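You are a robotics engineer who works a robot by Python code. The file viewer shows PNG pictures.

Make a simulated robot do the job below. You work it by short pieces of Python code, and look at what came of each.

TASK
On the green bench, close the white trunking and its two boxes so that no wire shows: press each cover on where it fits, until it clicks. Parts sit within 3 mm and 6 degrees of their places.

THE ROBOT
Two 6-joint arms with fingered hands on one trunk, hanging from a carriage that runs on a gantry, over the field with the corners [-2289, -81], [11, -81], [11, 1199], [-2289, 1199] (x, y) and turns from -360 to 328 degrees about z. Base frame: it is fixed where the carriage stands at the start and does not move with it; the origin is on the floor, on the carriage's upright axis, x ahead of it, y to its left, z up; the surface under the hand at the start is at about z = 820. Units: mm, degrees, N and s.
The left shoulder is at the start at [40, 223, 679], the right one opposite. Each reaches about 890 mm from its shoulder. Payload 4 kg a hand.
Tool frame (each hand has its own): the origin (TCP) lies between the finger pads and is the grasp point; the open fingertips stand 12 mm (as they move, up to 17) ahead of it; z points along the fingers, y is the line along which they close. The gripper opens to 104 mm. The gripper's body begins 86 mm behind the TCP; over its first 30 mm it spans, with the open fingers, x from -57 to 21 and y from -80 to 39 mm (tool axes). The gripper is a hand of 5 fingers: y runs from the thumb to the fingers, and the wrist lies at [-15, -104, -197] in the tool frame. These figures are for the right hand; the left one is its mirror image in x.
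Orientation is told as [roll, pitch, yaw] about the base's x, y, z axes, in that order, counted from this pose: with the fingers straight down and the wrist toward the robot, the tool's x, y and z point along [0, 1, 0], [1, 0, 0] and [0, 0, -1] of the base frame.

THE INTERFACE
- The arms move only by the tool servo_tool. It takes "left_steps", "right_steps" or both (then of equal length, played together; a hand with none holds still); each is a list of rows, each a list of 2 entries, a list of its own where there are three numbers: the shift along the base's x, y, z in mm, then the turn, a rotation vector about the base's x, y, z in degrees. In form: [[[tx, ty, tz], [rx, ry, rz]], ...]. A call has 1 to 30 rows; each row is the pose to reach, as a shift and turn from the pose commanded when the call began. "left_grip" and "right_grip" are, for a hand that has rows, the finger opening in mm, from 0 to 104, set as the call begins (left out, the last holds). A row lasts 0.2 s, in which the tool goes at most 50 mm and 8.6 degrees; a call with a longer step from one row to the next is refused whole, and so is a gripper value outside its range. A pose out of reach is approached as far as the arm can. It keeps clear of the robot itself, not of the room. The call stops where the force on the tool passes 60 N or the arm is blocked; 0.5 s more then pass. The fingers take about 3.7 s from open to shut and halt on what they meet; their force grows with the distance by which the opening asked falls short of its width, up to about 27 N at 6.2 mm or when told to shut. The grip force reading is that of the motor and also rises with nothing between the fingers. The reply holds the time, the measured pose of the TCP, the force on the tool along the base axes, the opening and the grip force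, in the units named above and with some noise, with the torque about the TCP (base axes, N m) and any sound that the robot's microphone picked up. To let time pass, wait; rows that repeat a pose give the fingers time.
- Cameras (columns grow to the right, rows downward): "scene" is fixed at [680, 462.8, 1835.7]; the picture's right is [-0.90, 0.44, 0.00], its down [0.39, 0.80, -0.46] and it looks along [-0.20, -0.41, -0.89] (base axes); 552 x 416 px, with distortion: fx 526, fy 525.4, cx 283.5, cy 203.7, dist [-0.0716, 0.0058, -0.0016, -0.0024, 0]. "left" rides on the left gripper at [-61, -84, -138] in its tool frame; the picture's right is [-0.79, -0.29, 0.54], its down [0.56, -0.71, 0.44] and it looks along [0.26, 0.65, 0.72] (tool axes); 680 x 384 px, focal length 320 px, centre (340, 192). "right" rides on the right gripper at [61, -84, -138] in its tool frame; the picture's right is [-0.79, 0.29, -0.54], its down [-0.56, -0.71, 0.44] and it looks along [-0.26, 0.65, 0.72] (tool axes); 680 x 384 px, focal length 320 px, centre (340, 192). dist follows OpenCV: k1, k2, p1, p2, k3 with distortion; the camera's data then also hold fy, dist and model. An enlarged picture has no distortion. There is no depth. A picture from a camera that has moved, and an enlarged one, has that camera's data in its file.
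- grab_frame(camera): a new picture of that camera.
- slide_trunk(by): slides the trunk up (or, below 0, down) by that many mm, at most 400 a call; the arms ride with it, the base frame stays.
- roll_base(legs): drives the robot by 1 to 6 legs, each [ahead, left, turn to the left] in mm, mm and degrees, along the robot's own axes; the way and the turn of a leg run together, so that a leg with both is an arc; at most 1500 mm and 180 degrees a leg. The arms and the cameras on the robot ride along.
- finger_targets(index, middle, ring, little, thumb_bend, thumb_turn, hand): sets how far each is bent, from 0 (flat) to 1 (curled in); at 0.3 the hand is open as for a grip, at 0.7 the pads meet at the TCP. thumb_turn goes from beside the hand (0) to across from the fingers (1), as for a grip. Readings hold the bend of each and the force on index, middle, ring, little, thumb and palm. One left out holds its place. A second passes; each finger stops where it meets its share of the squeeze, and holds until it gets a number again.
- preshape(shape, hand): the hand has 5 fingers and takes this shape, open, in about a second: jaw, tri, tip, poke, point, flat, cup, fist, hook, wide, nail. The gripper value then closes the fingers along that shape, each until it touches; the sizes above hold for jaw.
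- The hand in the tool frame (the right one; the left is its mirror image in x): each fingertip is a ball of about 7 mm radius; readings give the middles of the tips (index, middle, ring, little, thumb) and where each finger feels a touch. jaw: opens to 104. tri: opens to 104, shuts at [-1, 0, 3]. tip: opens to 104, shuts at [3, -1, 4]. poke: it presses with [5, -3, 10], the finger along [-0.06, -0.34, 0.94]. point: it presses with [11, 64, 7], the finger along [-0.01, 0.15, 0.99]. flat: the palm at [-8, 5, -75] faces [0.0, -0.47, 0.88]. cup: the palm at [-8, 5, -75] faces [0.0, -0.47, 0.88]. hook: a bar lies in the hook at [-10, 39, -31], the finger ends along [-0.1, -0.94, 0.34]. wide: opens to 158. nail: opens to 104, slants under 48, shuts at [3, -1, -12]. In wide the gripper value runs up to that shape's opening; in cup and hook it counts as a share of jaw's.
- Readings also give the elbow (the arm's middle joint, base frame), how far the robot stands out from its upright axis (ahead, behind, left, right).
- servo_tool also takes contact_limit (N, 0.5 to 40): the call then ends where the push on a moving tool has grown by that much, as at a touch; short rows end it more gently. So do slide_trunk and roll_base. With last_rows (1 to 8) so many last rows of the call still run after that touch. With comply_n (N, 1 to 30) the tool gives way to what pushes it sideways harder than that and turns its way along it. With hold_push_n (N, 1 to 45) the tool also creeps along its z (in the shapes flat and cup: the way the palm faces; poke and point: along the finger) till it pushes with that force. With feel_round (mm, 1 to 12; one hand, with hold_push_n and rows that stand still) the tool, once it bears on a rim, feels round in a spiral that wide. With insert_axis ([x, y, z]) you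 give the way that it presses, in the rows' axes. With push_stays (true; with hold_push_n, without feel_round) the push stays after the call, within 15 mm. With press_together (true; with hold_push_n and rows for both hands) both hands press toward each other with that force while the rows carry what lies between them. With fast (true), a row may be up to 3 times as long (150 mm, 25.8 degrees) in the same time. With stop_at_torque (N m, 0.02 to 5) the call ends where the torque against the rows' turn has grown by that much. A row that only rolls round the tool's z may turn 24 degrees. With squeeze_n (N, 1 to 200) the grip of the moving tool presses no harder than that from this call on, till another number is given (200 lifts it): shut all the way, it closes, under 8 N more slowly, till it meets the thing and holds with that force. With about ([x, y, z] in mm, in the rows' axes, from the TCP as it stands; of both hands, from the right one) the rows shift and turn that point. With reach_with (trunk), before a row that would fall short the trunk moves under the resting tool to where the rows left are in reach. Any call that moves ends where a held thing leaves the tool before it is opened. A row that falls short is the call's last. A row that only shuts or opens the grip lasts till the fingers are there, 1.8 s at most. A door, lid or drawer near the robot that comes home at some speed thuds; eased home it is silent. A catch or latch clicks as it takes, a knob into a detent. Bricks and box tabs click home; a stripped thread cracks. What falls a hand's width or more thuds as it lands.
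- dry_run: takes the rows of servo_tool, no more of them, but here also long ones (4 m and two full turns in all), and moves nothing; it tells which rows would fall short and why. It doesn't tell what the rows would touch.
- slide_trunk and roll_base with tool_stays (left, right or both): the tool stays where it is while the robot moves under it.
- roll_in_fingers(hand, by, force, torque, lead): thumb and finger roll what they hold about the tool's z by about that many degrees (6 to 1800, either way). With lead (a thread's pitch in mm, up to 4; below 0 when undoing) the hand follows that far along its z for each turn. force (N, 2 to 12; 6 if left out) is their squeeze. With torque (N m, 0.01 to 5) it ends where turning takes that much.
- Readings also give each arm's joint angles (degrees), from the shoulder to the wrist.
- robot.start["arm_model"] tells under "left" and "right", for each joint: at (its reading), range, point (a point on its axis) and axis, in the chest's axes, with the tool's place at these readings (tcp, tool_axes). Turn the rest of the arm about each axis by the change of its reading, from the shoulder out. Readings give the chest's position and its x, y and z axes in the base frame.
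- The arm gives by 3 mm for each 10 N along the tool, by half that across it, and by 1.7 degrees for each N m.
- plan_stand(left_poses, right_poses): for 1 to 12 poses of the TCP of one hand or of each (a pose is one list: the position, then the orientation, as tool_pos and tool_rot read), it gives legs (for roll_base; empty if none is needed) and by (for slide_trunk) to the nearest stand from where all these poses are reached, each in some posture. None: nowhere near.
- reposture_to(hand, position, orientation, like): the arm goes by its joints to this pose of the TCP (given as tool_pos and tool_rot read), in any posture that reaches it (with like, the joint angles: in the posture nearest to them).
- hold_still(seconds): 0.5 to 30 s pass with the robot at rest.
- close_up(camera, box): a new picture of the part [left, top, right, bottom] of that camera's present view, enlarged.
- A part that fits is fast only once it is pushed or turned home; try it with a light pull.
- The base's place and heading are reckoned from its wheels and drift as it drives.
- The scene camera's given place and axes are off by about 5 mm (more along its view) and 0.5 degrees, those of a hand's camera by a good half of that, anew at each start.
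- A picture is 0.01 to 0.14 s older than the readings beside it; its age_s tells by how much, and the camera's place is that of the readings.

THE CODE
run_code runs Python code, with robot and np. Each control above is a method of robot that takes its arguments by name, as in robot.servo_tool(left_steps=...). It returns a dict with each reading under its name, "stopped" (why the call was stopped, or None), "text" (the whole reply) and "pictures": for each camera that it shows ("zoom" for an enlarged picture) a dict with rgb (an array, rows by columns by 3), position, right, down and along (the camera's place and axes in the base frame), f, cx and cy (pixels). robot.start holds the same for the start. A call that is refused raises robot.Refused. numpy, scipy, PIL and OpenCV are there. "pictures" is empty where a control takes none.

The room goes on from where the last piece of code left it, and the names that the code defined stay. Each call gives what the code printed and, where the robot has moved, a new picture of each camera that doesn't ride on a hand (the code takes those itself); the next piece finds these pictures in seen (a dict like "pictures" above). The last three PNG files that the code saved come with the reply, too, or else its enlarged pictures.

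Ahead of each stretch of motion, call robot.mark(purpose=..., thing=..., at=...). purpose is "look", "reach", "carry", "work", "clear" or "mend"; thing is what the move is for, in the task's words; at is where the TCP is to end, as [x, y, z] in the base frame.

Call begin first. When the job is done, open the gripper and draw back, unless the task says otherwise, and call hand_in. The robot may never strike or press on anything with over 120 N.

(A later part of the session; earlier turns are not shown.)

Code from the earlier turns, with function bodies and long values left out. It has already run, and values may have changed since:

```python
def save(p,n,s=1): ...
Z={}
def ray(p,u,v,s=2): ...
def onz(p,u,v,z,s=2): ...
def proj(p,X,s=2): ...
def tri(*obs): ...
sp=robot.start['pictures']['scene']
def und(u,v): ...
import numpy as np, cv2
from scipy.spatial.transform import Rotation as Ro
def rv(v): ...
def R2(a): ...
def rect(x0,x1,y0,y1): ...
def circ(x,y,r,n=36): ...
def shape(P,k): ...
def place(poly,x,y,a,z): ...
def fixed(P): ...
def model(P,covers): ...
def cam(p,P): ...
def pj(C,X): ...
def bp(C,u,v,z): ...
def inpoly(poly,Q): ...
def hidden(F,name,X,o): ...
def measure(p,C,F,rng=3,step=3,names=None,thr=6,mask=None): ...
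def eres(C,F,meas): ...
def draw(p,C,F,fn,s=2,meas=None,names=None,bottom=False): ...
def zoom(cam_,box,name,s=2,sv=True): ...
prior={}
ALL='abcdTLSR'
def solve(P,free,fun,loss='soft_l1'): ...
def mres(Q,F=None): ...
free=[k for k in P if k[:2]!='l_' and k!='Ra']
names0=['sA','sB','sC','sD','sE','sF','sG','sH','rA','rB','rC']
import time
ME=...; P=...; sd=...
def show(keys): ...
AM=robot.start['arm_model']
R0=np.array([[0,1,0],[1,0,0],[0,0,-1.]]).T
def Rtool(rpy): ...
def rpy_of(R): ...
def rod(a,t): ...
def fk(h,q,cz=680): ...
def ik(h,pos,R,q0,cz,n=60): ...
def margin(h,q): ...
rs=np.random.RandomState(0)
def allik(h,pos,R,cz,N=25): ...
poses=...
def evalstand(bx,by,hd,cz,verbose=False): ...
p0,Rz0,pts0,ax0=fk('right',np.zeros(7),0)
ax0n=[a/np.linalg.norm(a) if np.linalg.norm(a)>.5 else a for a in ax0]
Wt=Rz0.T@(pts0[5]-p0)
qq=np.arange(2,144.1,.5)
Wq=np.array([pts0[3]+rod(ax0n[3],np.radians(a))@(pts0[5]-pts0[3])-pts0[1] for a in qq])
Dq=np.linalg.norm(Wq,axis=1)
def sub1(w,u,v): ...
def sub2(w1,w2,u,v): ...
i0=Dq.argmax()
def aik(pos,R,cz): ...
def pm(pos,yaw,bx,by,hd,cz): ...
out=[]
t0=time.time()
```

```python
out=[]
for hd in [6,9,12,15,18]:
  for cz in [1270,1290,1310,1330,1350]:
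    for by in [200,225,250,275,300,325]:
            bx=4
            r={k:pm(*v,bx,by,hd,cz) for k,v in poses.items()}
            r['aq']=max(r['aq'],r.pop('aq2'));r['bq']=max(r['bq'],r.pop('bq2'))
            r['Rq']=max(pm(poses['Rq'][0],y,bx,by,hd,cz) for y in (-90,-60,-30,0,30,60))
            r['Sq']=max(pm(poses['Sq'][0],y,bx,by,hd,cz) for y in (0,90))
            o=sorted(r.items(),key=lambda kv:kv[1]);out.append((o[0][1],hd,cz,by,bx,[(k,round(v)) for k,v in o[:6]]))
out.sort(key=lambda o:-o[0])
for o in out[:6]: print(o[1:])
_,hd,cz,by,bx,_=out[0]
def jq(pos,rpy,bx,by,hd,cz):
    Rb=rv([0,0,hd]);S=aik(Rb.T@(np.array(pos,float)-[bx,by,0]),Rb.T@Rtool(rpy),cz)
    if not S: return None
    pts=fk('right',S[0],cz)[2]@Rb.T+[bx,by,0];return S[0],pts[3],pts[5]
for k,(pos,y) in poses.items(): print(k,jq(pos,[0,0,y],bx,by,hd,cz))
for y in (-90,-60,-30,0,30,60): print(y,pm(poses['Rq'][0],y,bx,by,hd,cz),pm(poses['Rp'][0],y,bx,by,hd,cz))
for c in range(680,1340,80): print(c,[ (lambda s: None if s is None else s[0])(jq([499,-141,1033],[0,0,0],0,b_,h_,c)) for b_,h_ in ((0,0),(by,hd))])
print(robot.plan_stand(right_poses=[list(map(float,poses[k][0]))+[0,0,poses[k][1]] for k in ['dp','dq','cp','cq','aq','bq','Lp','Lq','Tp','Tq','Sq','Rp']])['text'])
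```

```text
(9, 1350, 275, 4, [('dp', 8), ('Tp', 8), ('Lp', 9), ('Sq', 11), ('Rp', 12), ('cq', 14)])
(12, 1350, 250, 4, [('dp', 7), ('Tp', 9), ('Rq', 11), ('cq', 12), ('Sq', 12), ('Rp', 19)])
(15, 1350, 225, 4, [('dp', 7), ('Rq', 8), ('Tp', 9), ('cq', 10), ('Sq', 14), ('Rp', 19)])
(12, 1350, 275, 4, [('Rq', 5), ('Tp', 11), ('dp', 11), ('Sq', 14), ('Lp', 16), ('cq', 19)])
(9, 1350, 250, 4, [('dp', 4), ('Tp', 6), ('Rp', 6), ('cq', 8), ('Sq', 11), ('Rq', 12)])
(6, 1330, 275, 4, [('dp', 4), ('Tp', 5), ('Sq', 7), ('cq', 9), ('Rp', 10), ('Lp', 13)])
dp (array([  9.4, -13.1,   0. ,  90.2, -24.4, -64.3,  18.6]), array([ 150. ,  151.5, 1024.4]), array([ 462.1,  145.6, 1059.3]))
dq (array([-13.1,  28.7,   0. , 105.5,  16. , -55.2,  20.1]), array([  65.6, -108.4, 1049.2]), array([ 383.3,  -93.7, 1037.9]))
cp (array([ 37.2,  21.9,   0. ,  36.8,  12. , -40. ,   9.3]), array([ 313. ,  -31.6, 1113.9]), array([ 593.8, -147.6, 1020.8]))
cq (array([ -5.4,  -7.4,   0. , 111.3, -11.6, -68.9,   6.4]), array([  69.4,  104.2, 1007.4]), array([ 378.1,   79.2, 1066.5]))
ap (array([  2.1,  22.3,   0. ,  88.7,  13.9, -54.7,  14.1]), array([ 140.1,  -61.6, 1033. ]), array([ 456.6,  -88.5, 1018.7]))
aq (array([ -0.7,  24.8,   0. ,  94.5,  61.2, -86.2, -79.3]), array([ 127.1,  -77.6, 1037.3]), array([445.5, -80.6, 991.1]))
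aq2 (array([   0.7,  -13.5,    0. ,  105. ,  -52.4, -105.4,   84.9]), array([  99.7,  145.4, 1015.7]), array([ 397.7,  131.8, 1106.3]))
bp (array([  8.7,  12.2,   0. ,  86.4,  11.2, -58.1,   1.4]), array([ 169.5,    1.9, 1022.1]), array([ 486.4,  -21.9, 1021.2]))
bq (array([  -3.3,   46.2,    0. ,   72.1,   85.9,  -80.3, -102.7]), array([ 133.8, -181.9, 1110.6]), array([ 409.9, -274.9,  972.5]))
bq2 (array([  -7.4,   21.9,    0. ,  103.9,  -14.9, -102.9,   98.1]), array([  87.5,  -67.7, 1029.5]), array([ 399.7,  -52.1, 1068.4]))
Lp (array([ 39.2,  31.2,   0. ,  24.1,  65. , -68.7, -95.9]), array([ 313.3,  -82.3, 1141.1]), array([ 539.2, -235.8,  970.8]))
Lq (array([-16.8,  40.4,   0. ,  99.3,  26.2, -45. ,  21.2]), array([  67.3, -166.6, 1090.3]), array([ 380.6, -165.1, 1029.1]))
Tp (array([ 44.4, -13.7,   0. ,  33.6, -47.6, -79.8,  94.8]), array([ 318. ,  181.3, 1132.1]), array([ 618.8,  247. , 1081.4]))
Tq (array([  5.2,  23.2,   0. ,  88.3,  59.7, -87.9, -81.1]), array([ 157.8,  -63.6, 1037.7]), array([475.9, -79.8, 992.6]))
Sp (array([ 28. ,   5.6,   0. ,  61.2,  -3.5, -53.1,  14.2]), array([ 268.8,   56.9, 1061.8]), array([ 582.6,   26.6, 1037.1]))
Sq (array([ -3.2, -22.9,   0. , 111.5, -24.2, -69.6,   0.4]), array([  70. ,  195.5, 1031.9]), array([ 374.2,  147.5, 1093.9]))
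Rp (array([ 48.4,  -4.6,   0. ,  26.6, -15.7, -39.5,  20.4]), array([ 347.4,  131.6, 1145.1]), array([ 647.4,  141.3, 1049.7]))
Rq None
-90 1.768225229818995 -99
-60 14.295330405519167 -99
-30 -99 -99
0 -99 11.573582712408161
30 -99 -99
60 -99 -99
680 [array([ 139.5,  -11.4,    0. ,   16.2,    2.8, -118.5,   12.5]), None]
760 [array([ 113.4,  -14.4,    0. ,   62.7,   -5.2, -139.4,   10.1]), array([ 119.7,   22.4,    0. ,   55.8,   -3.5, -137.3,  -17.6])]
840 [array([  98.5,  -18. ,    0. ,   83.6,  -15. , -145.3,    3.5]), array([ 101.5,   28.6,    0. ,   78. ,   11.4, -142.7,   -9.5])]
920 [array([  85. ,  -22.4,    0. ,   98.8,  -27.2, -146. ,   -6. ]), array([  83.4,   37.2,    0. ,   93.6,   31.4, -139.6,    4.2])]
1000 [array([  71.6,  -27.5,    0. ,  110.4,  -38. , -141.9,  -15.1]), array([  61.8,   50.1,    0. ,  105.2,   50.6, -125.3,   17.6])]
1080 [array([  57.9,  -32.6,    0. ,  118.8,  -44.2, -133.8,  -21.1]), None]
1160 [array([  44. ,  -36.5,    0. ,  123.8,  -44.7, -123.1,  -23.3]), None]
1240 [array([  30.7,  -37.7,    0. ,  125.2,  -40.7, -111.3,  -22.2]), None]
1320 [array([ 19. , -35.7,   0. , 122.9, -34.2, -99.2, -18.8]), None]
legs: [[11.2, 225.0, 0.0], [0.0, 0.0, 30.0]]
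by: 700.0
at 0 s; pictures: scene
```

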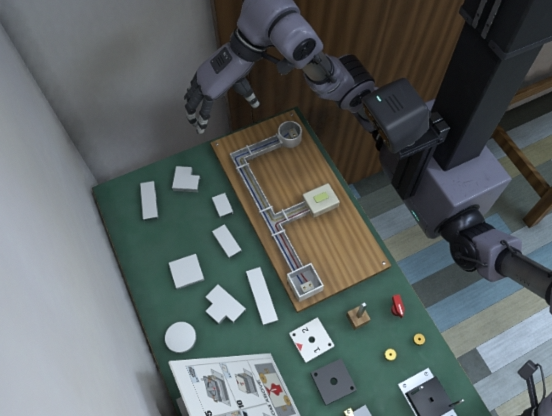

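```python
def nik(pos,R,cz,q0,n=30):
    q=np.array(q0,float)
    for _ in range(n):
        p,Rc,pts,ax=fk('right',q,cz);Re=R@Rc.T
        e=np.r_[pos-p,cv2.Rodrigues(Re)[0].ravel()*200]
        if np.linalg.norm(e)<.3: return q
        J=np.r_[np.cross(ax,p-pts).T,ax.T*200]
        dq=np.degrees(J.T@np.linalg.solve(J@J.T+30*np.eye(6),e));q+=dq*min(1,25/max(abs(dq).max(),1e-6));q[3]=max(q[3],8)
    return None
def jq(pos,rpy,bx,by,hd,cz,q0=None):
    Rb=rv([0,0,hd]);y=rpy[2]-hd
    q=nik(Rb.T@(np.array(pos,float)-[bx,by,0]),Rb.T@Rtool(rpy),cz,q0 if q0 is not None else [15,10,0,75,y*.5,-60-abs(y)*.3,-y*.9])
    if q is None: return None
    pts=fk('right',q,cz)[2]@Rb.T+[bx,by,0];return q,pts[3],pts[5]
def pm(pos,yaw,bx,by,hd,cz):
    ms=[];q=None
    for dz in (0,50):
        s=jq(np.array(pos,float)+[0,0,dz],[0,0,yaw],bx,by,hd,cz,q)
        if s is None: return -99
        q=s[0];ms.append(min(margin('right',q)[0],abs(q[5])-8,q[3]-20))
    return min(ms)
out=[];t0=time.time()
for hd,bys in [(0,[300,350,400]),(10,[250,300,350]),(20,[175,225,275]),(30,[125,175,225])]:
  for cz in [1260,1300,1340,1380]:
    for by in bys:
            bx=4
            r={k:pm(*v,bx,by,hd,cz) for k,v in poses.items()}
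            r['aq']=max(r['aq'],r.pop('aq2'));r['bq']=max(r['bq'],r.pop('bq2'))
            r['Rq']=max(pm(poses['Rq'][0],y,bx,by,hd,cz) for y in (-60,-30,0))
            r['Sq']=max(pm(poses['Sq'][0],y,bx,by,hd,cz) for y in (0,90))
            o=sorted(r.items(),key=lambda kv:kv[1]);out.append((o[0][1],hd,cz,by,bx,[(k,round(v)) for k,v in o[:5]]))
out.sort(key=lambda o:-o[0])
for o in out[:10]: print(o[1:])
print(time.time()-t0)
_,hd,cz,by,bx,_=out[0]
for k,(pos,y) in poses.items(): print(k,jq(pos,[0,0,y],bx,by,hd,cz))
for y in (-90,-60,-30,0,30,60): print(y,pm(poses['Rq'][0],y,bx,by,hd,cz),pm(poses['Rp'][0],y,bx,by,hd,cz))
```

```text
(20, 1380, 225, 4, [('bq', 6), ('Tp', 9), ('Rq', 14), ('dp', 15), ('Rp', 15)])
(10, 1340, 250, 4, [('Tp', 4), ('Sq', 5), ('dp', 6), ('Rp', 7), ('cq', 10)])
(30, 1380, 125, 4, [('bq', -2), ('Tp', 6), ('cq', 10), ('Rq', 10), ('dp', 12)])
(20, 1340, 175, 4, [('bq', -4), ('cq', 6), ('Rq', 6), ('dp', 7), ('Sq', 10)])
(0, 1260, 300, 4, [('Sq', -9), ('dp', 0), ('Tq', 2), ('Tp', 3), ('cq', 6)])
(0, 1260, 350, 4, [('Lp', -99), ('Rq', -99), ('Sq', -1), ('cp', 5), ('Tq', 6)])
(0, 1260, 400, 4, [('cp', -99), ('Lp', -99), ('Rq', -99), ('bq', 6), ('Tq', 8)])
(0, 1300, 300, 4, [('Rp', -99), ('Sq', -4), ('Tp', -1), ('Lp', 2), ('dp', 2)])
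(0, 1300, 350, 4, [('cp', -99), ('Lp', -99), ('Rq', -99), ('Rp', -3), ('Sq', 1)])
(0, 1300, 400, 4, [('cp', -99), ('Lp', -99), ('Rq', -99), ('Rp', -3), ('Tq', 9)])
3.3111259937286377
dp (array([  4.7,  -7.2,   0. ,  85.2, -27. , -58.1,  34.3]), array([ 158. ,   89.5, 1042.2]), array([ 466.4,  146.6, 1033.3]))
dq (array([-27. ,  32.8,   0. , 109.9,   5.5, -49.7,  41.4]), array([  83.5, -181.9, 1108.6]), array([ 381.5,  -88. , 1054.3]))
cp (array([ 18.7,  29.6,   0. ,  55.3,  12.7, -43.6,  26.4]), array([ 293. ,  -88.1, 1106.2]), array([ 597. , -145.3, 1033.4]))
cq (array([-12.1,  -3.8,   0. , 108.2, -16.6, -61.2,  21.4]), array([  70.1,   36.3, 1037.9]), array([ 381.5,   80. , 1054.3]))
ap (array([-11.3,  28.1,   0. ,  95. ,   8.2, -50.5,  33.4]), array([ 145.2, -133.3, 1076.3]), array([ 455.8,  -84.4, 1033.3]))
aq (array([-17.4,  39.9,   0. , 110.5,  70.3, -69.8, -63.3]), array([ 146.4, -195.2, 1118.8]), array([ 443. ,  -87.5, 1054.3]))
aq2 (array([  -4.9,   -6.2,    0. ,   97. ,  -41.9, -103.2,  104.3]), array([ 106.1,   64.7, 1036.6]), array([ 413. ,  121.5, 1054.3]))
bp (array([ -2.1,  17.8,   0. ,  92.1,   7.7, -54.2,  16.9]), array([ 171.2,  -63.3, 1051.4]), array([ 485.1,  -20.7, 1033.3]))
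bq (array([-33.6,  70.7,   0. ,  92.1, 114.9, -51.3, -95.3]), array([ 193.5, -289. , 1268.4]), array([ 433. , -268.5, 1054.3]))
bq2 (array([ -19.8,   26.3,    0. ,  105.3,   -8.4, -100.8,  115.3]), array([  98.8, -140.2, 1079.4]), array([ 403. ,  -59.5, 1054.3]))
Lp (array([  8.8,  45.7,   0. ,  62.1,  81.7, -63.6, -71.7]), array([ 265. , -179.6, 1147.4]), array([ 557.7, -252. , 1033.3]))
Lq (array([-34.9,  46.6,   0. , 105.6,   9.3, -38.3,  52.3]), array([  99.9, -243.7, 1168.8]), array([ 381.5, -152. , 1054.3]))
Tp (array([ 39.6,  -6.3,   0. ,  29.2, -43.6, -75.1, 105.1]), array([ 331.8,  146.8, 1135.6]), array([ 614.3,  232.3, 1033.3]))
Tq (array([-11.3,  37.9,   0. , 105.3,  70.2, -73.6, -65.3]), array([ 168.4, -177.6, 1107.9]), array([ 473. ,  -87.5, 1054.3]))
Sp (array([ 18.4,  11.9,   0. ,  66.7,  -4.2, -51.4,  26.3]), array([ 268.9,    8.8, 1070. ]), array([ 582.4,   26.2, 1033.3]))
Sq (array([ -7.6, -17.3,   0. , 105. , -27.9, -61.2,  17.7]), array([  70. ,  120.8, 1050.4]), array([ 381.5,  153. , 1069.3]))
Rp (array([ 38.9,   1.6,   0. ,  34.7, -16.3, -39.4,  28.8]), array([ 346.3,  102.2, 1131.4]), array([ 643.3,  138.9, 1033.4]))
Rq None
-90 5.1172383018568155 -99
-60 13.59957969621658 -99
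-30 -99 -99
0 -99 14.705633883617153
30 -99 15.011899379041914
60 -99 -99
at 0 s; pictures: none, as the robot has not moved
```

```python
def brief(r,extra=()):
    print('t',r['t'],'stopped',r['stopped'],'| pos',r['right_tool_pos'],'rot',r['right_tool_rot'],'F',r['right_wrist_force'],'M',r['right_wrist_torque'],'open',r['right_opening'],'gf',r['right_grasp_force'])
    base=set(robot.start.keys())
    for k in r:
        if k not in base or k in extra: print('   ',k,':',r[k])
robot.mark(purpose='reach',thing='longest straight cover',at=[521,263,1713])
r=robot.slide_trunk(by=400);brief(r,['chest position','left_tool_pos'])
if not r['stopped']:
    r=robot.roll_base(legs=[[4,225,0],[0,0,20]]);brief(r,['chest position','chest axes','robot x, y, heading','left_tool_pos','right_joint angles'])
    p=robot.grab_frame(camera='right')['pictures']['right'];save(p,'right.png',1.5)
    p=robot.grab_frame(camera='left')['pictures']['left'];save(p,'left.png',1.5)
```

```text
t 5.0 stopped None | pos [499.6, -141.7, 1433.2] rot [0.0, 0.2, 0.0] F [0.2, 0.4, -0.4] M [0.02, 0.01, -0.01] open 103.7 gf 0.1
    left_tool_pos : [372.3, 564.5, 1276.2]
    chest position : [0.3, -1.7, 1080.3]
t 7.9 stopped None | pos [521.9, 265.9, 1431.7] rot [0.0, 0.0, 19.6] F [0.2, -0.1, -0.5] M [0.01, -0.02, 0.01] open 103.7 gf 0.1
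    left_tool_pos : [164.6, 886.9, 1275.7]
    right_joint angles : [143.1, -11.3, 0.0, 9.3, 3.4, -115.1, 12.3]
    robot x, y, heading : [6.3, 234.8, 19.5]
    chest position : [4.0, 232.7, 1077.7]
    chest axes : [[0.942, 0.3356, 0.0], [-0.3356, 0.942, -0.0001], [-0.0001, 0.0001, 1.0]]
at 8 s; pictures: scene, right.png, left.png
```

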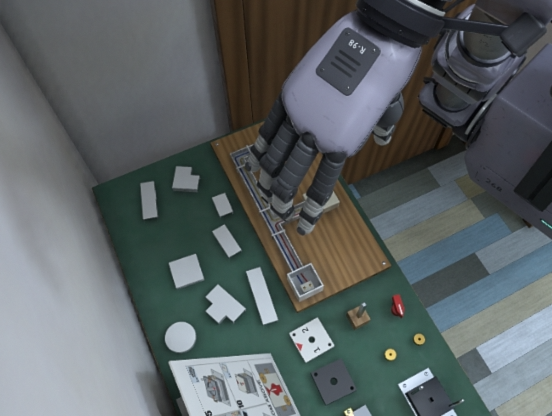

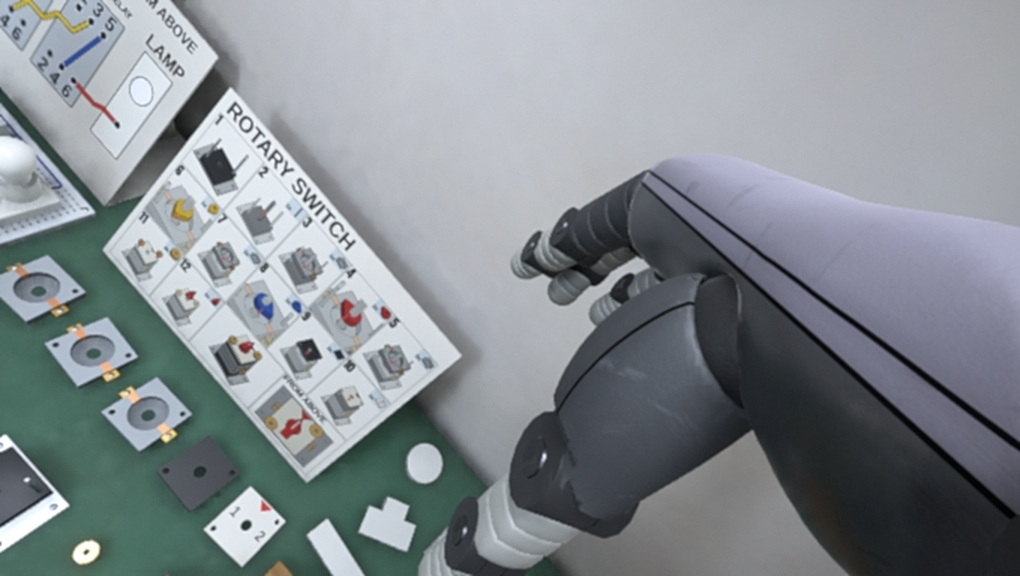

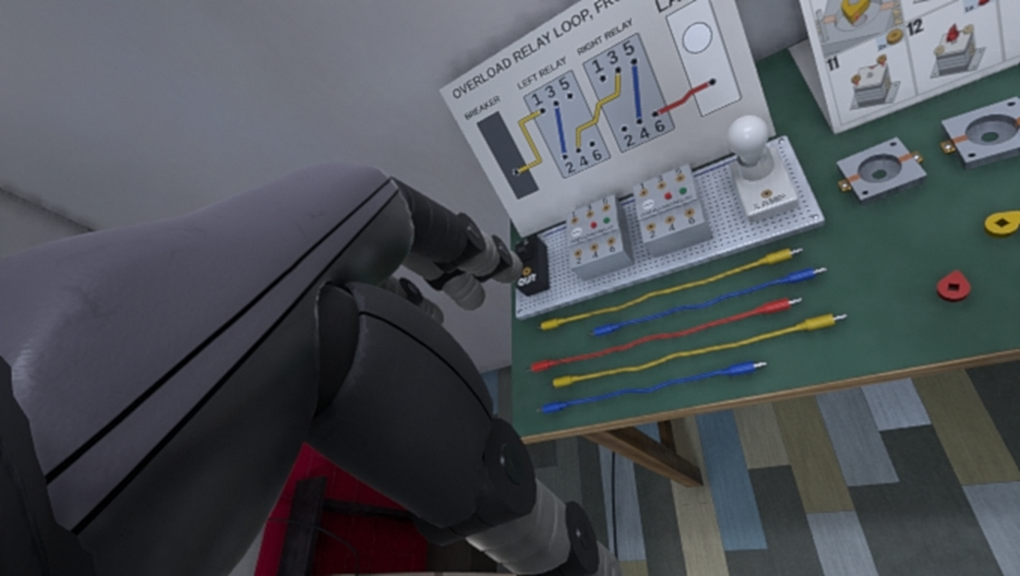

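```python
Z['r_high']=robot.grab_frame(camera='right')['pictures']['right'];Z['r_high']['cam']='right'
sp['cam']='scene'
def tri2(obs):
    A=np.zeros((3,3));b=np.zeros(3);L=[]
    for p,u,v in obs:
        C=cam(p,P);d=C[1]@np.array([(u-C[3][0])/C[2],(v-C[3][1])/C[2],1]);d/=np.linalg.norm(d);M=np.eye(3)-np.outer(d,d);A+=M;b+=M@C[0];L.append((C[0],M))
    X=np.linalg.solve(A,b);return X,np.array([np.linalg.norm(M@(X-o)) for o,M in L])
print('sign top',tri2([(sp,*und(168,359)),(Z['r_high'],461/1.5,355/1.5)]),'sign foot',tri2([(sp,*und(271,354)),(Z['r_high'],307/1.5,480/1.5)]))
r=robot.slide_trunk(by=280);brief(r,['chest position','right_joint angles','robot x, y, heading','trunk travel left (down, up)'])
ST=[4.5,233.5,19.6,1360]
q=np.array(r['right_joint angles'])
for s in np.linspace(0,1,21):
    pos=np.array([522,266,1712])*(1-s)+np.array([560,140,930])*s+np.array([75,-130,0])*np.sin(np.pi*s**.8)
    rpy=[0,-38*np.sin(np.pi*s**.75),19.6*(1-s)-7.5*s]
    o=jq(pos,rpy,*ST,q)
    if o: q=o[0]
    print(round(s,2),pos,np.array(rpy),o)
```

```text
sign top (array([ 756.3,  257.7, 1088.4]), array([2.7, 2.7])) sign foot (array([605.8, 261.6, 833.9]), array([0., 0.]))
t 11.5 stopped None | pos [524.0, 266.4, 1712.2] rot [0.0, 0.1, 19.6] F [0.1, 0.6, 0.7] M [-0.03, -0.01, 0.02] open 103.7 gf 0.0
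    right_joint angles : [143.1, -11.2, 0.0, 9.2, 3.4, -115.0, 12.2]
    trunk travel left (down, up) : [-692.0, 108.0]
    robot x, y, heading : [6.2, 234.9, 19.5]
    chest position : [3.6, 231.5, 1360.1]
0.0 [ 522.  266. 1712.] [ 0.  -0.  19.6] None
0.05 [ 545.1  223.  1672.9] [  0.  -12.4  18.2] None
0.1 [ 561.6  191.3 1633.8] [  0.  -20.1  16.9] None
0.15 [ 575.4  164.5 1594.7] [  0.  -26.1  15.5] None
0.2 [ 586.8  141.7 1555.6] [  0.  -30.7  14.2] None
0.25 [ 596.   122.6 1516.5] [  0.  -34.   12.8] None
0.3 [ 603.3  107.1 1477.4] [  0.  -36.3  11.5] None
0.35 [ 608.6   94.9 1438.3] [  0.  -37.6  10.1] None
0.4 [ 612.1   85.8 1399.2] [  0.  -38.    8.8] None
0.45 [ 613.8   79.8 1360.1] [  0.  -37.5   7.4] None
0.5 [ 614.    76.5 1321. ] [  0.  -36.3   6.1] None
0.55 [ 612.6   75.8 1281.9] [  0.  -34.5   4.7] None
0.6 [ 610.    77.4 1242.8] [  0.  -32.    3.3] None
0.65 [ 606.2   81.  1203.7] [  0. -29.   2.] None
0.7 [ 601.3   86.4 1164.6] [  0.  -25.5   0.6] None
0.75 [ 595.6   93.3 1125.5] [  0.  -21.8  -0.7] None
0.8 [ 589.2  101.3 1086.4] [  0.  -17.7  -2.1] None
0.85 [ 582.3  110.3 1047.3] [  0.  -13.4  -3.4] None
0.9 [ 575.   119.9 1008.2] [ 0.  -9.  -4.8] None
0.95 [567.5 129.9 969.1] [ 0.  -4.5 -6.1] None
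1.0 [560. 140. 930.] [ 0.  -0.  -7.5] None
at 12 s; pictures: scene
```

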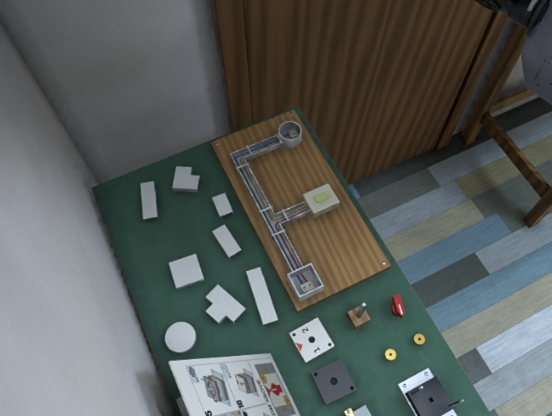

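```python
from scipy.interpolate import PchipInterpolator
def wfk(q):
    Rb=rv([0,0,ST[2]]);p,R,pts,_=fk('right',q,ST[3]);o=np.array([ST[0],ST[1],0])
    return Rb@p+o,Rb@R,pts@Rb.T+o
goal=np.array([572,147,905.])
qg=jq(goal,[0,0,-7.5],*ST)[0];print(qg)
qs=np.array(r['right_joint angles'])
W=np.array([qs,[108,-10,0,65,0,-105,14],[72,-9,0,102,-8,-98,18],[35,-9,0,116,-17,-88,23],qg])
sp_=PchipInterpolator(np.linspace(0,1,5),W)
for s in np.linspace(0,1,21):
    p_,R_,pts=wfk(sp_(s));print(round(s,2),sp_(s),p_,rpy_of(R_),'elb',pts[3],'wr',pts[5])
```

```text
[  6.4  -8.2   0.  100.6 -24.3 -73.3  25.5]
0.0 [ 143.1  -11.2    0.     9.2    3.4 -115.    12.2] [ 523.4  267.3 1713.5] [-0.   0.  19.6] elb [ 262.7  159.6 1648.2] wr [ 430.1  218.2 1910.8]
0.05 [ 136.2  -10.9    0.    21.9    3.1 -112.8   12.4] [ 552.4  283.1 1722.7] [ 2.1 -7.8 21. ] elb [ 295.   169.5 1624.7] wr [ 438.6  215.9 1903.3]
0.1 [ 129.2  -10.7    0.    34.     2.5 -110.6   12.7] [ 577.2  293.6 1725.1] [  4.2 -14.9  21.4] elb [ 324.5  178.5 1597.1] wr [ 447.1  211.1 1887.4]
0.15 [ 122.1  -10.5    0.    45.2    1.8 -108.6   13.1] [ 598.7  299.3 1720. ] [  6.4 -21.   21. ] elb [ 350.8  186.3 1565.8] wr [ 455.9  204.8 1864. ]
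0.2 [ 115.1  -10.2    0.    55.6    0.9 -106.7   13.5] [ 617.6  301.1 1707.1] [  8.8 -26.1  19.8] elb [ 373.3  192.9 1531.1] wr [ 465.   198.  1834.2]
0.25 [ 108.  -10.    0.   65.    0. -105.   14.] [ 634.4  299.9 1686.2] [ 11.4 -29.9  18. ] elb [ 391.8  198.1 1493.6] wr [ 474.5  191.3 1799.1]
0.3 [ 100.9   -9.8    0.    73.9   -1.2 -103.5   14.6] [ 648.2  294.8 1659.8] [ 14.2 -32.9  15.4] elb [ 405.8  201.6 1453.8] wr [ 482.   183.7 1760.4]
0.35 [  93.7   -9.5    0.    82.5   -2.7 -102.1   15.3] [ 658.4  285.6 1629.4] [ 17.2 -35.3  12. ] elb [ 415.2  203.2 1412.3] wr [ 485.9  174.8 1719.2]
0.4 [  86.5   -9.2    0.    90.3   -4.4 -100.9   16.2] [ 666.1  274.3 1594. ] [ 20.1 -36.7   8. ] elb [ 419.6  203.3 1369.6] wr [ 488.   166.4 1676. ]
0.45 [ 79.3  -9.1   0.   97.   -6.2 -99.5  17.1] [ 672.5  263.1 1552.8] [ 22.6 -36.8   4.2] elb [ 418.7  201.8 1326.6] wr [ 490.3  159.8 1631.4]
0.5 [ 72.  -9.   0. 102.  -8. -98.  18.] [ 679.2  254.  1504.7] [ 24.1 -35.5   1.1] elb [ 412.3  199.1 1283.8] wr [ 494.8  156.4 1585.6]
0.55 [ 64.5  -9.    0.  106.1  -9.8 -96.3  19. ] [ 684.   245.4 1451.2] [ 24.8 -33.4  -1.6] elb [ 400.3  194.8 1241.1] wr [ 499.   154.3 1538.1]
0.6 [ 56.8  -9.    0.  109.9 -11.6 -94.4  20.1] [ 684.2  234.7 1395.9] [ 25.  -31.   -4.3] elb [ 382.6  188.5 1199.4] wr [ 499.1  151.2 1490. ]
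0.65 [ 49.2  -9.    0.  113.  -13.5 -92.4  21.2] [ 680.3  222.7 1340. ] [ 24.5 -28.3  -6.6] elb [ 359.9  180.4 1160.7] wr [ 496.3  147.7 1442.9]
0.7 [ 41.8  -9.    0.  115.2 -15.3 -90.3  22.2] [ 673.5  210.7 1284.2] [ 23.2 -25.4  -8.3] elb [ 333.7  171.1 1126.9] wr [ 492.3  144.6 1397.7]
0.75 [ 35.  -9.   0. 116. -17. -88.  23.] [ 665.3  199.8 1228.6] [ 21.  -22.3  -9.4] elb [ 306.   161.3 1099. ] wr [ 489.1  143.1 1354.4]
0.8 [ 28.7  -9.    0.  115.4 -18.6 -85.5  23.6] [ 655.7  190.  1171.1] [ 17.9 -18.8  -9.8] elb [ 277.8  150.9 1076.3] wr [ 487.4  143.1 1310.8]
0.85 [ 22.6  -8.8   0.  113.5 -20.1 -82.7  24.2] [ 643.3  180.3 1110. ] [ 14.1 -14.9  -9.7] elb [ 248.9  139.9 1057.8] wr [ 485.7  143.9 1264.7]
0.9 [ 16.9  -8.7   0.  110.4 -21.6 -79.8  24.8] [ 626.4  170.2 1045.2] [  9.7 -10.5  -9.3] elb [ 220.   128.6 1043.3] wr [ 482.8  145.  1214.9]
0.95 [ 11.5  -8.5   0.  106.1 -22.9 -76.6  25.2] [603.3 159.3 976.6] [ 5.  -5.5 -8.5] elb [ 191.7  117.2 1032.4] wr [ 477.   145.9 1160.8]
1.0 [  6.4  -8.2   0.  100.6 -24.3 -73.3  25.5] [571.9 147.  905. ] [ 0.   0.  -7.5] elb [ 164.6  106.1 1024.9] wr [ 466.4  145.7 1102.3]
at 12 s; pictures: none, as the robot has not moved
```

```python
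LAST=r;LOG=[]
def cur(): return np.array(LAST['right_tool_pos'],float),Rtool(LAST['right_tool_rot'])
def rotv(R): return np.degrees(Ro.from_matrix(R).as_rotvec())
def resample(dense,vmax=46,wmax=7.8,nmin=1,ease=True):
    d=np.r_[0,np.cumsum([max(np.linalg.norm(b[0]-a[0])/vmax,np.linalg.norm(rotv(b[1]@a[1].T))/wmax)+1e-9 for a,b in zip(dense,dense[1:])])]
    n=max(nmin,int(np.ceil(d[-1]+(1 if ease and d[-1]>.5 else 0))))
    w=np.ones(n)
    if ease and n>1: w[0]=w[-1]=.5
    s=np.cumsum(w)/w.sum()*d[-1]
    return [dense[min(len(dense)-1,int(round(np.interp(x,d,np.arange(len(d))))))] for x in s]
def rows_of(path,base=None):
    p0,R0_=base or cur()
    return [[[float(x) for x in p-p0],[float(x) for x in rotv(R@R0_.T)]] for p,R in path]
def servo(rows,quiet=False,**kw):
    global LAST
    LAST=robot.servo_tool(right_steps=rows,**kw);LOG.append({k:v for k,v in LAST.items() if k!='pictures'})
    if not quiet: brief(LAST)
    return LAST
W[1:4,1]=[-4,0,-3]
sp_=PchipInterpolator(np.linspace(0,1,5),W)
p0,R0_=cur();off=p0-wfk(qs)[0]
dense=[(wfk(sp_(s))[0]+off*(1-s),wfk(sp_(s))[1]) for s in np.linspace(0,1,1500)]
rows=rows_of(resample(dense));print(len(rows))
d=robot.dry_run(right_steps=rows);print(d['text'])
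print({k:v for k,v in d.items() if k not in('text','pictures')})
```

```text
24
every row is in reach
right fingertips at the last pose, as now bent (base frame): [[629.0, 150.0, 903.0], [627.0, 130.0, 902.0], [624.0, 109.0, 906.0], [617.0, 85.0, 924.0], [511.0, 155.0, 904.0]]
{'stopped': None, 'every row is in reach': '', 'right fingertips at the last pose, as now bent (base frame)': [[629.0, 150.0, 903.0], [627.0, 130.0, 902.0], [624.0, 109.0, 906.0], [617.0, 85.0, 924.0], [511.0, 155.0, 904.0]]}
at 12 s; pictures: scene
```

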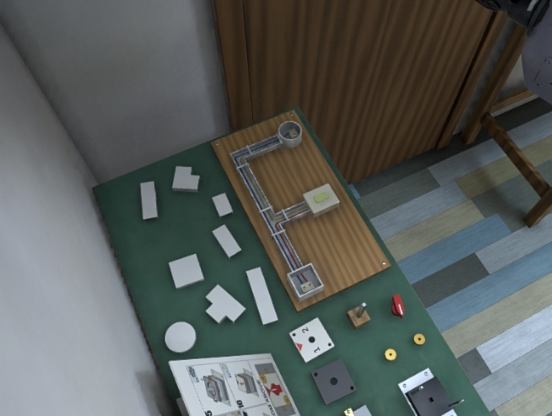

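```python
robot.mark(purpose='reach',thing='longest straight cover',at=[572,147,905])
LAST=robot.preshape(shape='tri',hand='right');brief(LAST,['right_fingertips','right_bend'])
servo(rows,right_grip=42);print(LAST['right_fingertips'],LAST['right_bend'],LAST['right_joint angles'],LAST['chest position'])
def frame(name,s=1.5,sv=True):
    z=robot.grab_frame(camera='right')['pictures']['right'];z['cam']='right';Z[name]=z
    if sv: save(z,name+'.png',s)
    return z
z=frame('h1',sv=False);draw(z,cam(z,P),model(P,ALL),'h1.png')
zoom('scene',[200,215,340,320],'s1')
```

```text
t 12.4 stopped None | pos [523.6, 266.1, 1712.5] rot [0.0, 0.0, 19.6] F [0.0, -0.3, 0.8] M [-0.03, 0.0, -0.05] open 104.0 gf 0.1
    right_bend : [0.3, 0.3, 0.91, 0.92, 0.3, 0.98]
    right_fingertips : [[10.9, 57.9, 3.4], [-9.7, 58.8, 4.2], [-26.1, -6.9, -48.7], [-41.8, -9.9, -55.5], [0.0, -58.9, 1.7]]
t 17.7 stopped None | pos [569.1, 147.8, 907.0] rot [-0.1, -0.2, -7.3] F [0.9, 0.3, 0.5] M [-0.03, -0.01, -0.03] open 39.8 gf 0.0
    right joints allow a turn about the tool's z of : [10.0, -130.0]
[[7.2, 27.7, 4.4], [-10.2, 28.0, 4.2], [-26.3, -7.4, -55.0], [-42.0, -9.9, -62.0], [-0.4, -29.3, 3.3]] [0.54, 0.54, 0.95, 0.96, 0.55, 1.0] [6.3, -8.8, 0.0, 101.1, -24.8, -73.5, 25.1] [3.7, 231.5, 1360.2]
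at 18 s; pictures: scene, h1.png, s1.png
```

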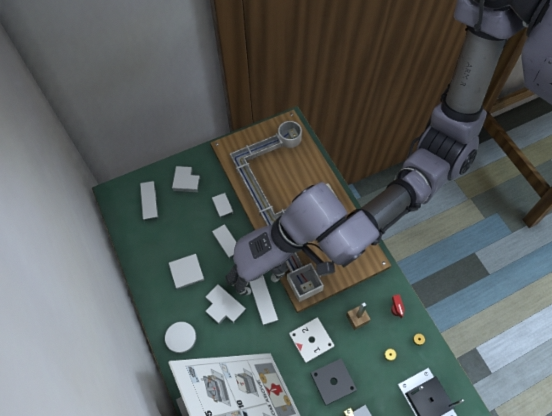

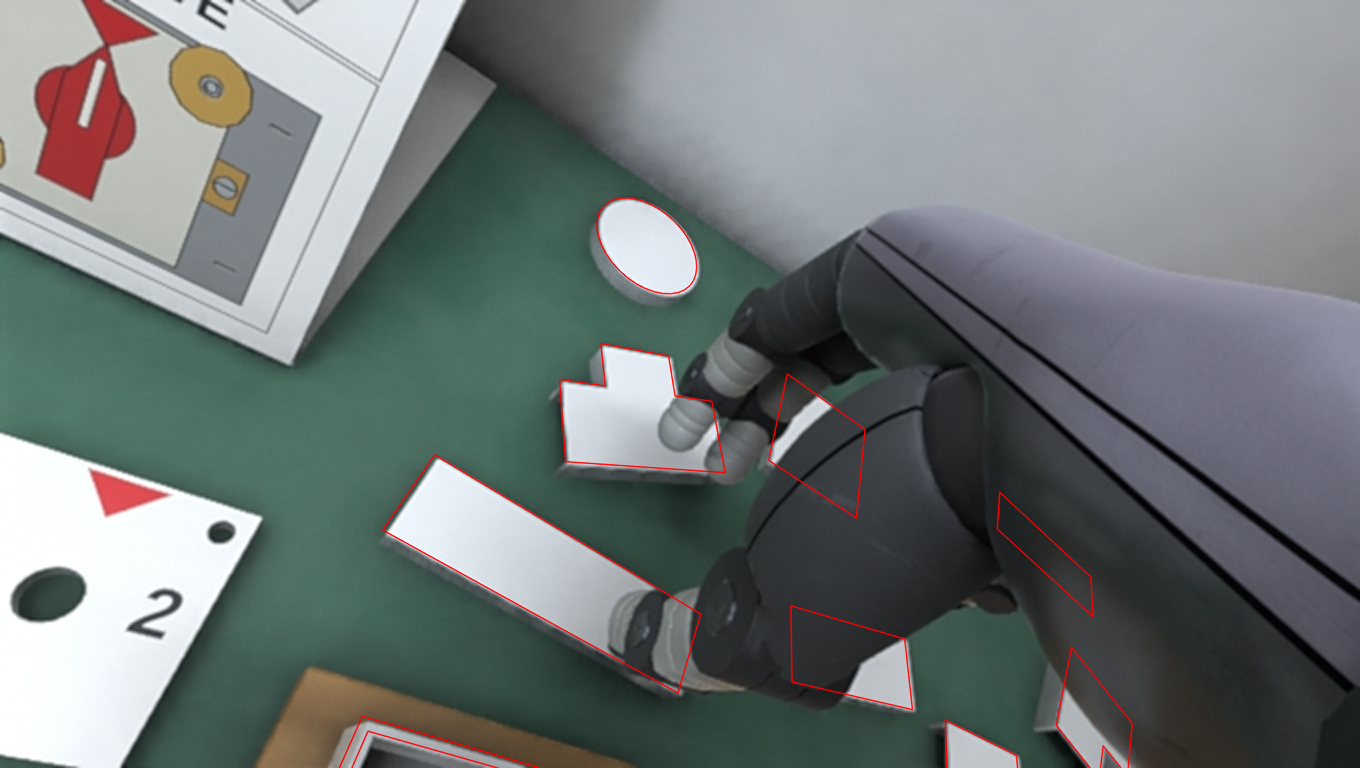

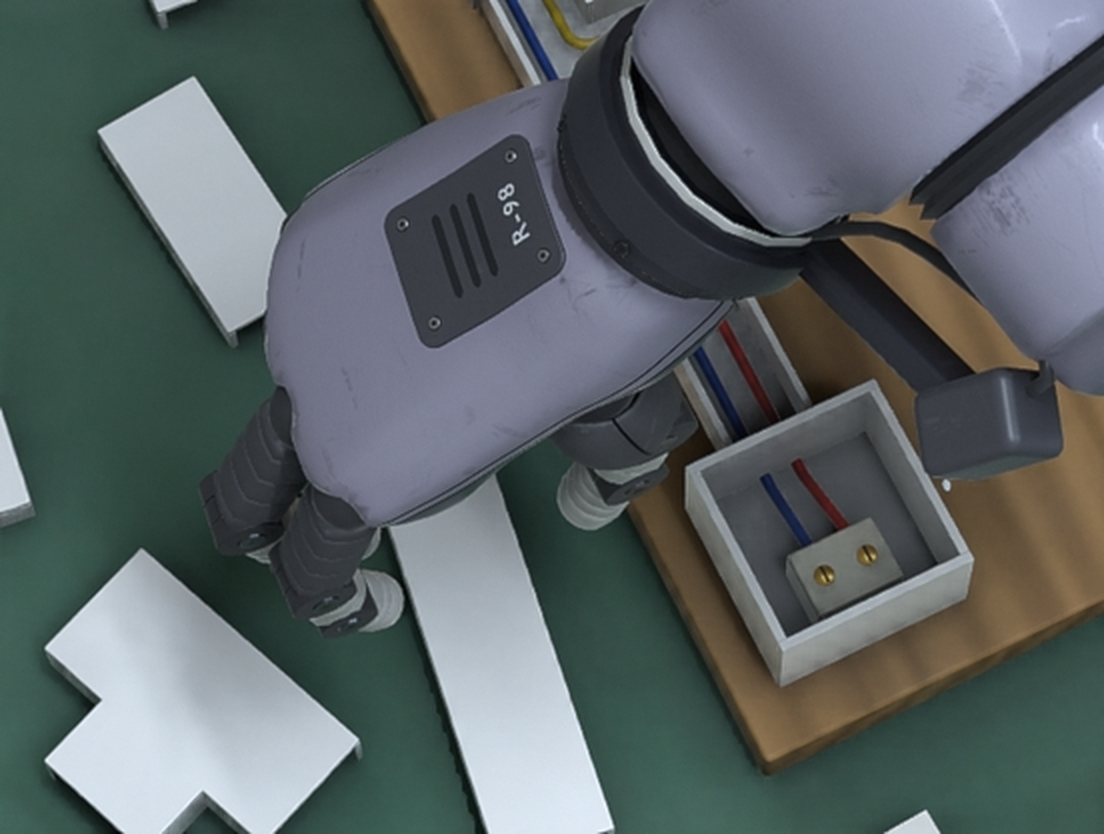

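```python
HP=np.array([[1360,300],[1150,260],[930,195],[860,220],[735,290],[650,410],[660,455],[700,460],[715,495],[745,490],[735,540],[690,580],[610,585],[600,650],[680,705],[840,720],[870,665],[960,620],[1020,620],[1045,680],[1140,768],[1360,768]])/2
def hmask(z,poly=None):
    poly=HP if poly is None else poly
    q=(poly-[340,192])/320.4*z['f']+[z['cx'],z['cy']]
    m=np.zeros(z['rgb'].shape[:2],np.uint8);cv2.fillPoly(m,[np.round(q).astype(np.int32)],1);return m>0
def addgrp(g,st=.3,sr=.06):
    st=np.ones(3)*st;sr=np.ones(3)*sr
    for i in range(3):
        for k,s in ((g+'_t%d'%i,st[i]),(g+'_r%d'%i,sr[i])):
            P.setdefault(k,0);prior[k]=(0,s)
            if k not in free: free.append(k)
addgrp('g0',[2,2,.7],[.1,.1,.3])
for n in ['rA','rB','rC']: Z[n]['grp']='g0'
BA=list(names0)
def hz(box,name,g,use=None,ba=True):
    z=zoom('right',box,name,sv=False);z['grp']=g;z['mask']=hmask(z);z['use']=use
    if ba: addgrp(g);BA.append(name)
    return z
hz([240,90,400,180],'h1a','g1');hz([240,160,400,250],'h1b','g1');hz([130,220,420,384],'h1c','g1');hz([400,294,560,384],'h1d','g1')
TIPS=[]
def ba(rngs=(6,2.5),new=None):
    global P,sd
    for rng in rngs:
        F=model(P,ALL)
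        for n in BA:
            if n not in ME or (new and n in new): ME[n]=measure(Z[n],cam(Z[n],P),F,rng=rng,names=Z[n].get('use'))
        def fun(Q):
            F=model(Q,ALL)
            return np.concatenate([eres(cam(Z[n],Q),F,ME[n])/(0.5 if Z[n]['cam']=='scene' else max(.5,Z[n]['f']/1400)) for n in BA]+[mres(Q,F)/0.8]+[(pj(cam(Z[n],Q),X)[0]-uv)/s for n,X,uv,s in TIPS])
        P,sd=solve(P,free,fun)
    F=model(P,ALL);print({n:round(float(np.median(abs(eres(cam(Z[n],P),F,ME[n])))),2) for n in BA if ME[n]})
new=['h1a','h1b','h1c','h1d'];t0=time.time();ba(new=new);print(time.time()-t0)
KEY=['zb','zt','tx','ty','ta','w','cw','dl','yL']+[c+'_'+k+str(i) for c in 'sr' for k in 'tr' for i in range(3)]
show(KEY+['dx','dy','da']+[k for k in free if k[0]=='g'])
p_,R_=cur();tips=p_+np.array(LAST['right_fingertips'])@R_.T
def drawtips(n,tips,fn,s=2):
    z=Z[n];C=cam(z,P);im=cv2.resize(z['rgb'],None,fx=s,fy=s,interpolation=cv2.INTER_CUBIC)
    for X in tips:
        d=X-C[0];d/=np.linalg.norm(d);a=np.cross(d,[0,1,0]);a/=np.linalg.norm(a);b=np.cross(d,a);t=np.linspace(0,2*np.pi,40)
        cv2.polylines(im,[np.round((pj(C,X+7*(np.outer(np.cos(t),a)+np.outer(np.sin(t),b)))*s-.5)*16).astype(np.int32)],True,(255,0,0),1,cv2.LINE_AA,4)
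    cv2.imwrite(fn,im[...,::-1])
zoom('scene',[215,260,305,328],'s1b',sv=False);drawtips('s1b',tips[[0,1,4]],'o1.png')
zoom('right',[220,180,500,338],'h1t',sv=False);drawtips('h1t',tips[[0,1,4]],'o2.png')
C=cam(Z['sC'],P);print('board edge',bp(C,0,5,P['zboard']),bp(C,425/2,815/2,P['zboard']))
```

```text
{'sA': 0.08, 'sB': 0.07, 'sC': 0.05, 'sD': 0.1, 'sE': 0.08, 'sF': 0.16, 'sG': 0.09, 'sH': 0.13, 'rA': 0.09, 'rB': 0.11, 'rC': 0.13, 'h1a': 0.21, 'h1b': 0.21, 'h1c': 0.08, 'h1d': 0.19}
5.332879543304443
zb=820.24(2.06), zt=849.59(2.03), tx=485.53(2.35), ty=16.72(2.13), ta=0.02(0.21), w=25.09(0.10), cw=30.00(0.11), dl=115.80(0.44), yL=-180.92(0.68), s_t0=1.65(2.36), s_t1=-3.97(1.97), s_t2=2.05(3.83), s_r0=0.59(0.03), s_r1=-0.07(0.10), s_r2=-0.10(0.19), r_t0=-0.78(1.84), r_t1=-0.86(1.90), r_t2=1.57(2.36), r_r0=0.09(0.12), r_r1=-0.04(0.11), r_r2=0.21(0.15), dx=571.18(2.18), dy=146.48(2.02), da=-7.51(0.21), g0_t0=-0.05(1.14), g0_r0=0.02(0.05), g0_t1=-0.74(1.17), g0_r1=0.01(0.06), g0_t2=-0.18(0.50), g0_r2=0.02(0.06), g1_t0=0.02(0.30), g1_r0=0.00(0.05), g1_t1=0.03(0.30), g1_r1=-0.01(0.05), g1_t2=0.02(0.29), g1_r2=-0.00(0.06)
board edge [524.8  14.8 835.6] [523.  191.6 835.6]
at 18 s; pictures: o1.png, o2.png
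```

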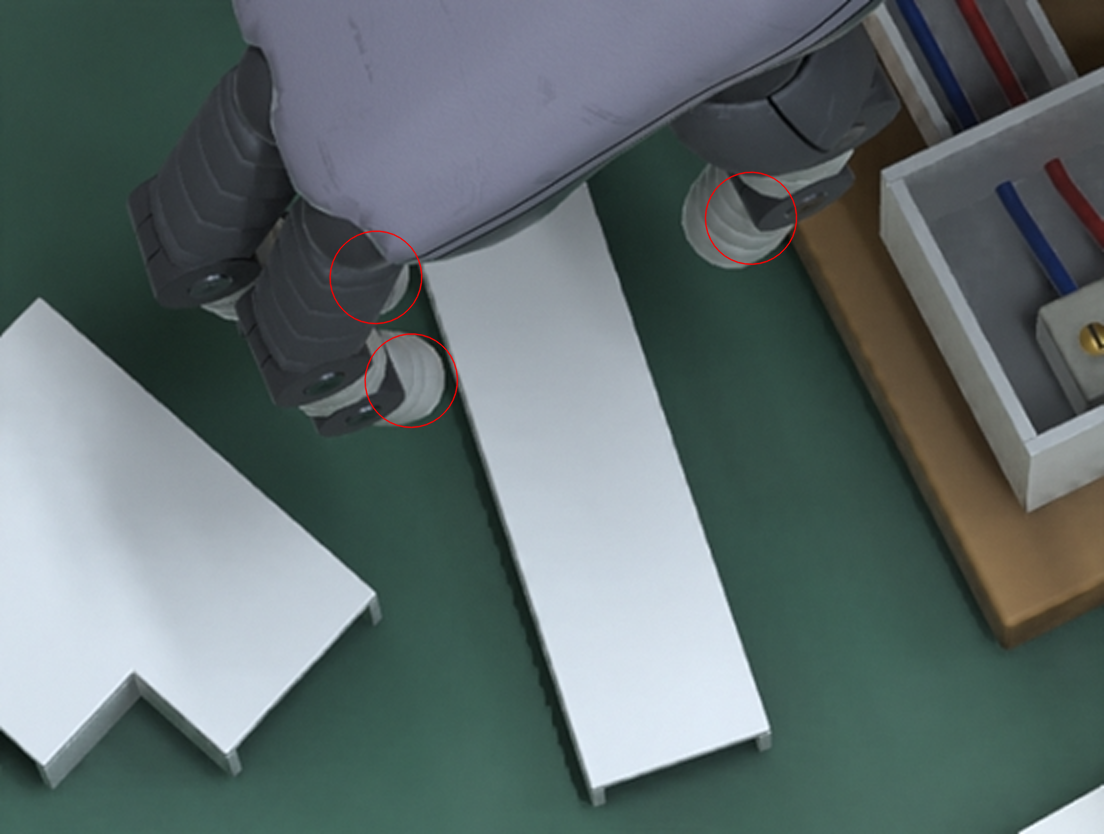

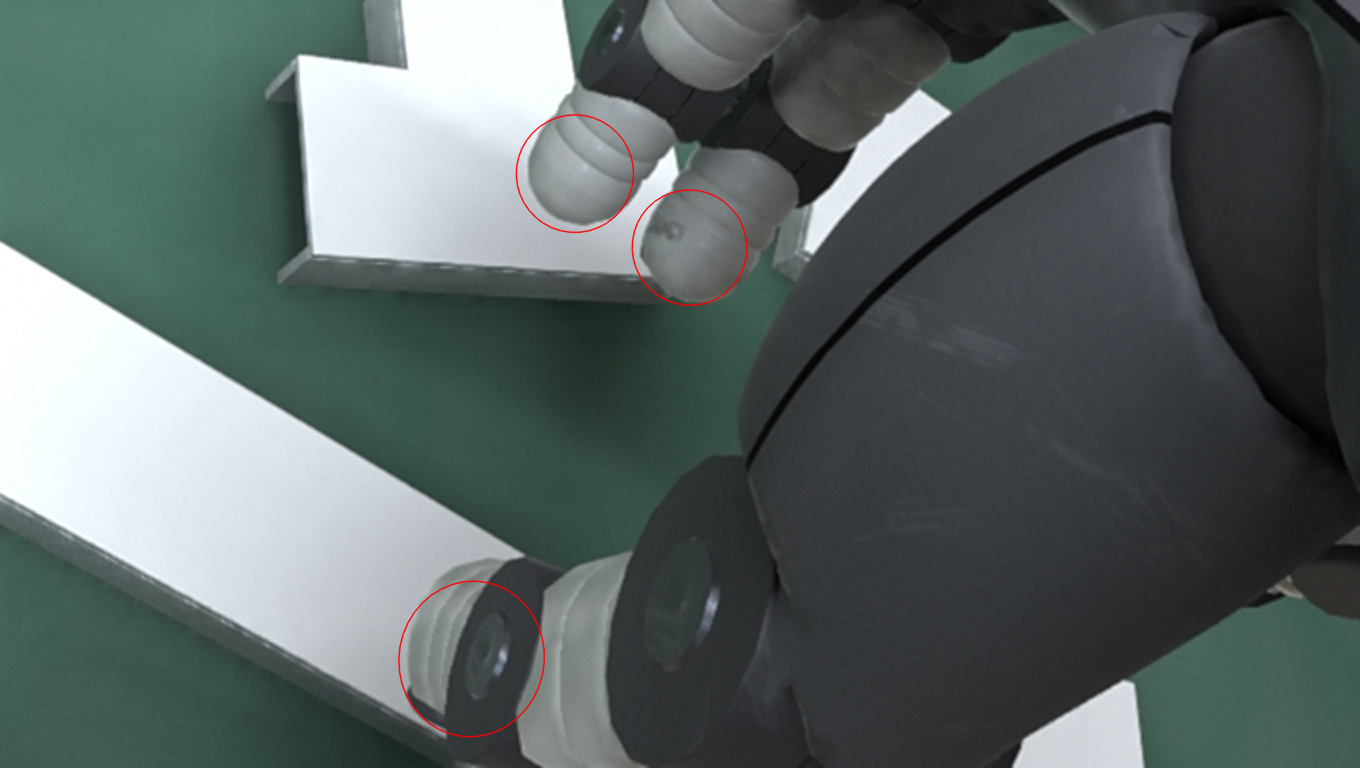

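```python
TIPS+=[('h1t',tips[0],np.array([582,171])/2,1.8),('h1t',tips[1],np.array([694,249])/2,1.8),('s1b',tips[0],np.array([402,375])/2,2),('s1b',tips[4],np.array([732,218])/2,2),('s1b',tips[1],np.array([366,272])/2,3)]
ba(rngs=(2.5,),new=new)
show(KEY+['dx','dy','da']+[k for k in free if k[:2]=='g0'])
def ontoolx(n,u,v,x):
    C=cam(Z[n],P);d=C[1]@np.array([(u/2-C[3][0])/C[2],(v/2-C[3][1])/C[2],1]);o=R_.T@(C[0]-p_);d=R_.T@d;return o+d*(x-o[0])/d[0]
for x in (7,9,11,14): print(x,ontoolx('h1t',490,655,x),ontoolx('h1t',680,602,x),ontoolx('h1t',608,35,x+7))
X,e=tri2([(Z['h1t'],245,327.5),(Z['s1b'],402.5,102.5)]);print(R_.T@(X-p_),e)
X,e=tri2([(Z['h1t'],304,17.5),(Z['s1b'],362/2,412/2)]);print(R_.T@(X-p_),e)
print([ontoolx('s1b',u,v,x) for u,v,x in [(900,105,9),(855,180,7)]])
```

```text
{'sA': 0.08, 'sB': 0.07, 'sC': 0.05, 'sD': 0.1, 'sE': 0.08, 'sF': 0.16, 'sG': 0.08, 'sH': 0.14, 'rA': 0.1, 'rB': 0.11, 'rC': 0.13, 'h1a': 0.26, 'h1b': 0.21, 'h1c': 0.08, 'h1d': 0.19}
zb=821.08(0.98), zt=850.45(0.92), tx=484.21(0.71), ty=18.04(0.78), ta=0.03(0.20), w=25.11(0.09), cw=30.03(0.11), dl=115.91(0.43), yL=-181.08(0.66), s_t0=3.50(1.29), s_t1=-3.91(0.81), s_t2=0.04(3.48), s_r0=0.59(0.03), s_r1=-0.08(0.10), s_r2=-0.10(0.18), r_t0=-1.63(0.39), r_t1=-1.01(0.54), r_t2=-0.49(1.05), r_r0=0.09(0.12), r_r1=-0.04(0.10), r_r2=0.21(0.15), dx=569.92(0.40), dy=147.92(0.48), da=-7.51(0.20), g0_t0=0.03(1.06), g0_r0=0.02(0.05), g0_t1=-0.78(1.09), g0_r1=0.01(0.06), g0_t2=-0.13(0.49), g0_r2=0.03(0.06)
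7 [  7.  -36.4 -15. ] [  7.  -37.2 -43. ] [14.  40.4 -4.7]
9 [  9.  -38.1 -19.3] [  9.  -38.8 -46.3] [ 16.   35.3 -10.1]
11 [ 11.  -39.8 -23.7] [ 11.  -40.5 -49.7] [ 18.   30.2 -15.5]
14 [ 14.  -42.3 -30.3] [ 14.  -43.  -54.8] [ 21.   22.5 -23.6]
[  8.  -37.1 -16.9] [0.1 0.1]
[ 15.7  35.3 -10.1] [0.3 0.3]
[array([  9. , -51.5, -48.8]), array([  7. , -45.4, -17.4])]
at 18 s; pictures: none, as the robot has not moved
```

```python
from scipy.spatial.transform import Slerp
def line(a,b,n=200):
    w=rotv(b[1]@a[1].T);return [(a[0]+(b[0]-a[0])*s,rv(w*s)@a[1]) for s in np.linspace(0,1,n)]
def goto(pos,R,vmax=40,wmax=7.8,**kw):
    return servo(rows_of(resample(line(cur(),(np.array(pos,float),R)),vmax,wmax)),**kw)
Rg=Rtool([0,0,P['da']]);g=np.array([P['dx'],P['dy'],0])+Rg@[1,0,0]
robot.mark(purpose='reach',thing='longest straight cover',at=[float(g[0]),float(g[1]),832])
goto([g[0],g[1],838],Rg,vmax=28)
goto([g[0],g[1],829.5],Rg,vmax=1.5,contact_limit=2)
print(LAST['right_fingertips'],LAST['right_finger forces'])
z=hz([200,160,480,318],'h2','g2',ba=False);draw(z,cam(z,P),model(P,ALL),'o1.png')
```

```text
t 19.0 stopped None | pos [570.2, 147.5, 836.7] rot [-0.2, 0.1, -7.7] F [-0.4, 0.6, 0.1] M [0.01, 0.02, 0.0] open 39.9 gf 0.0
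    right joints allow a turn about the tool's z of : [20.0, -200.0]
t 20.5 stopped stopped in row 5 (right hand): the force on the tool changed by as much as was asked; the commanded pose now lies on the row's line, as far along as the tool got | pos [571.4, 148.3, 832.1] rot [-0.1, 0.1, -7.6] F [-0.1, -0.9, -0.2] M [-0.01, 0.03, -0.03] open 40.2 gf 0.0
    right joints allow a turn about the tool's z of : [20.0, -180.0]
    stopped in row 5 (right hand) : the force on the tool changed by as much as was asked; the commanded pose now lies on the row's line, as far along as the tool got
[[7.2, 27.7, 4.4], [-10.2, 28.0, 4.2], [-26.3, -7.4, -55.0], [-42.0, -9.9, -62.0], [-0.4, -29.3, 3.3]] [0.0, 0.0, 0.0, 0.0, 0.0, 0.0]
at 21 s; pictures: scene, o1.png
```

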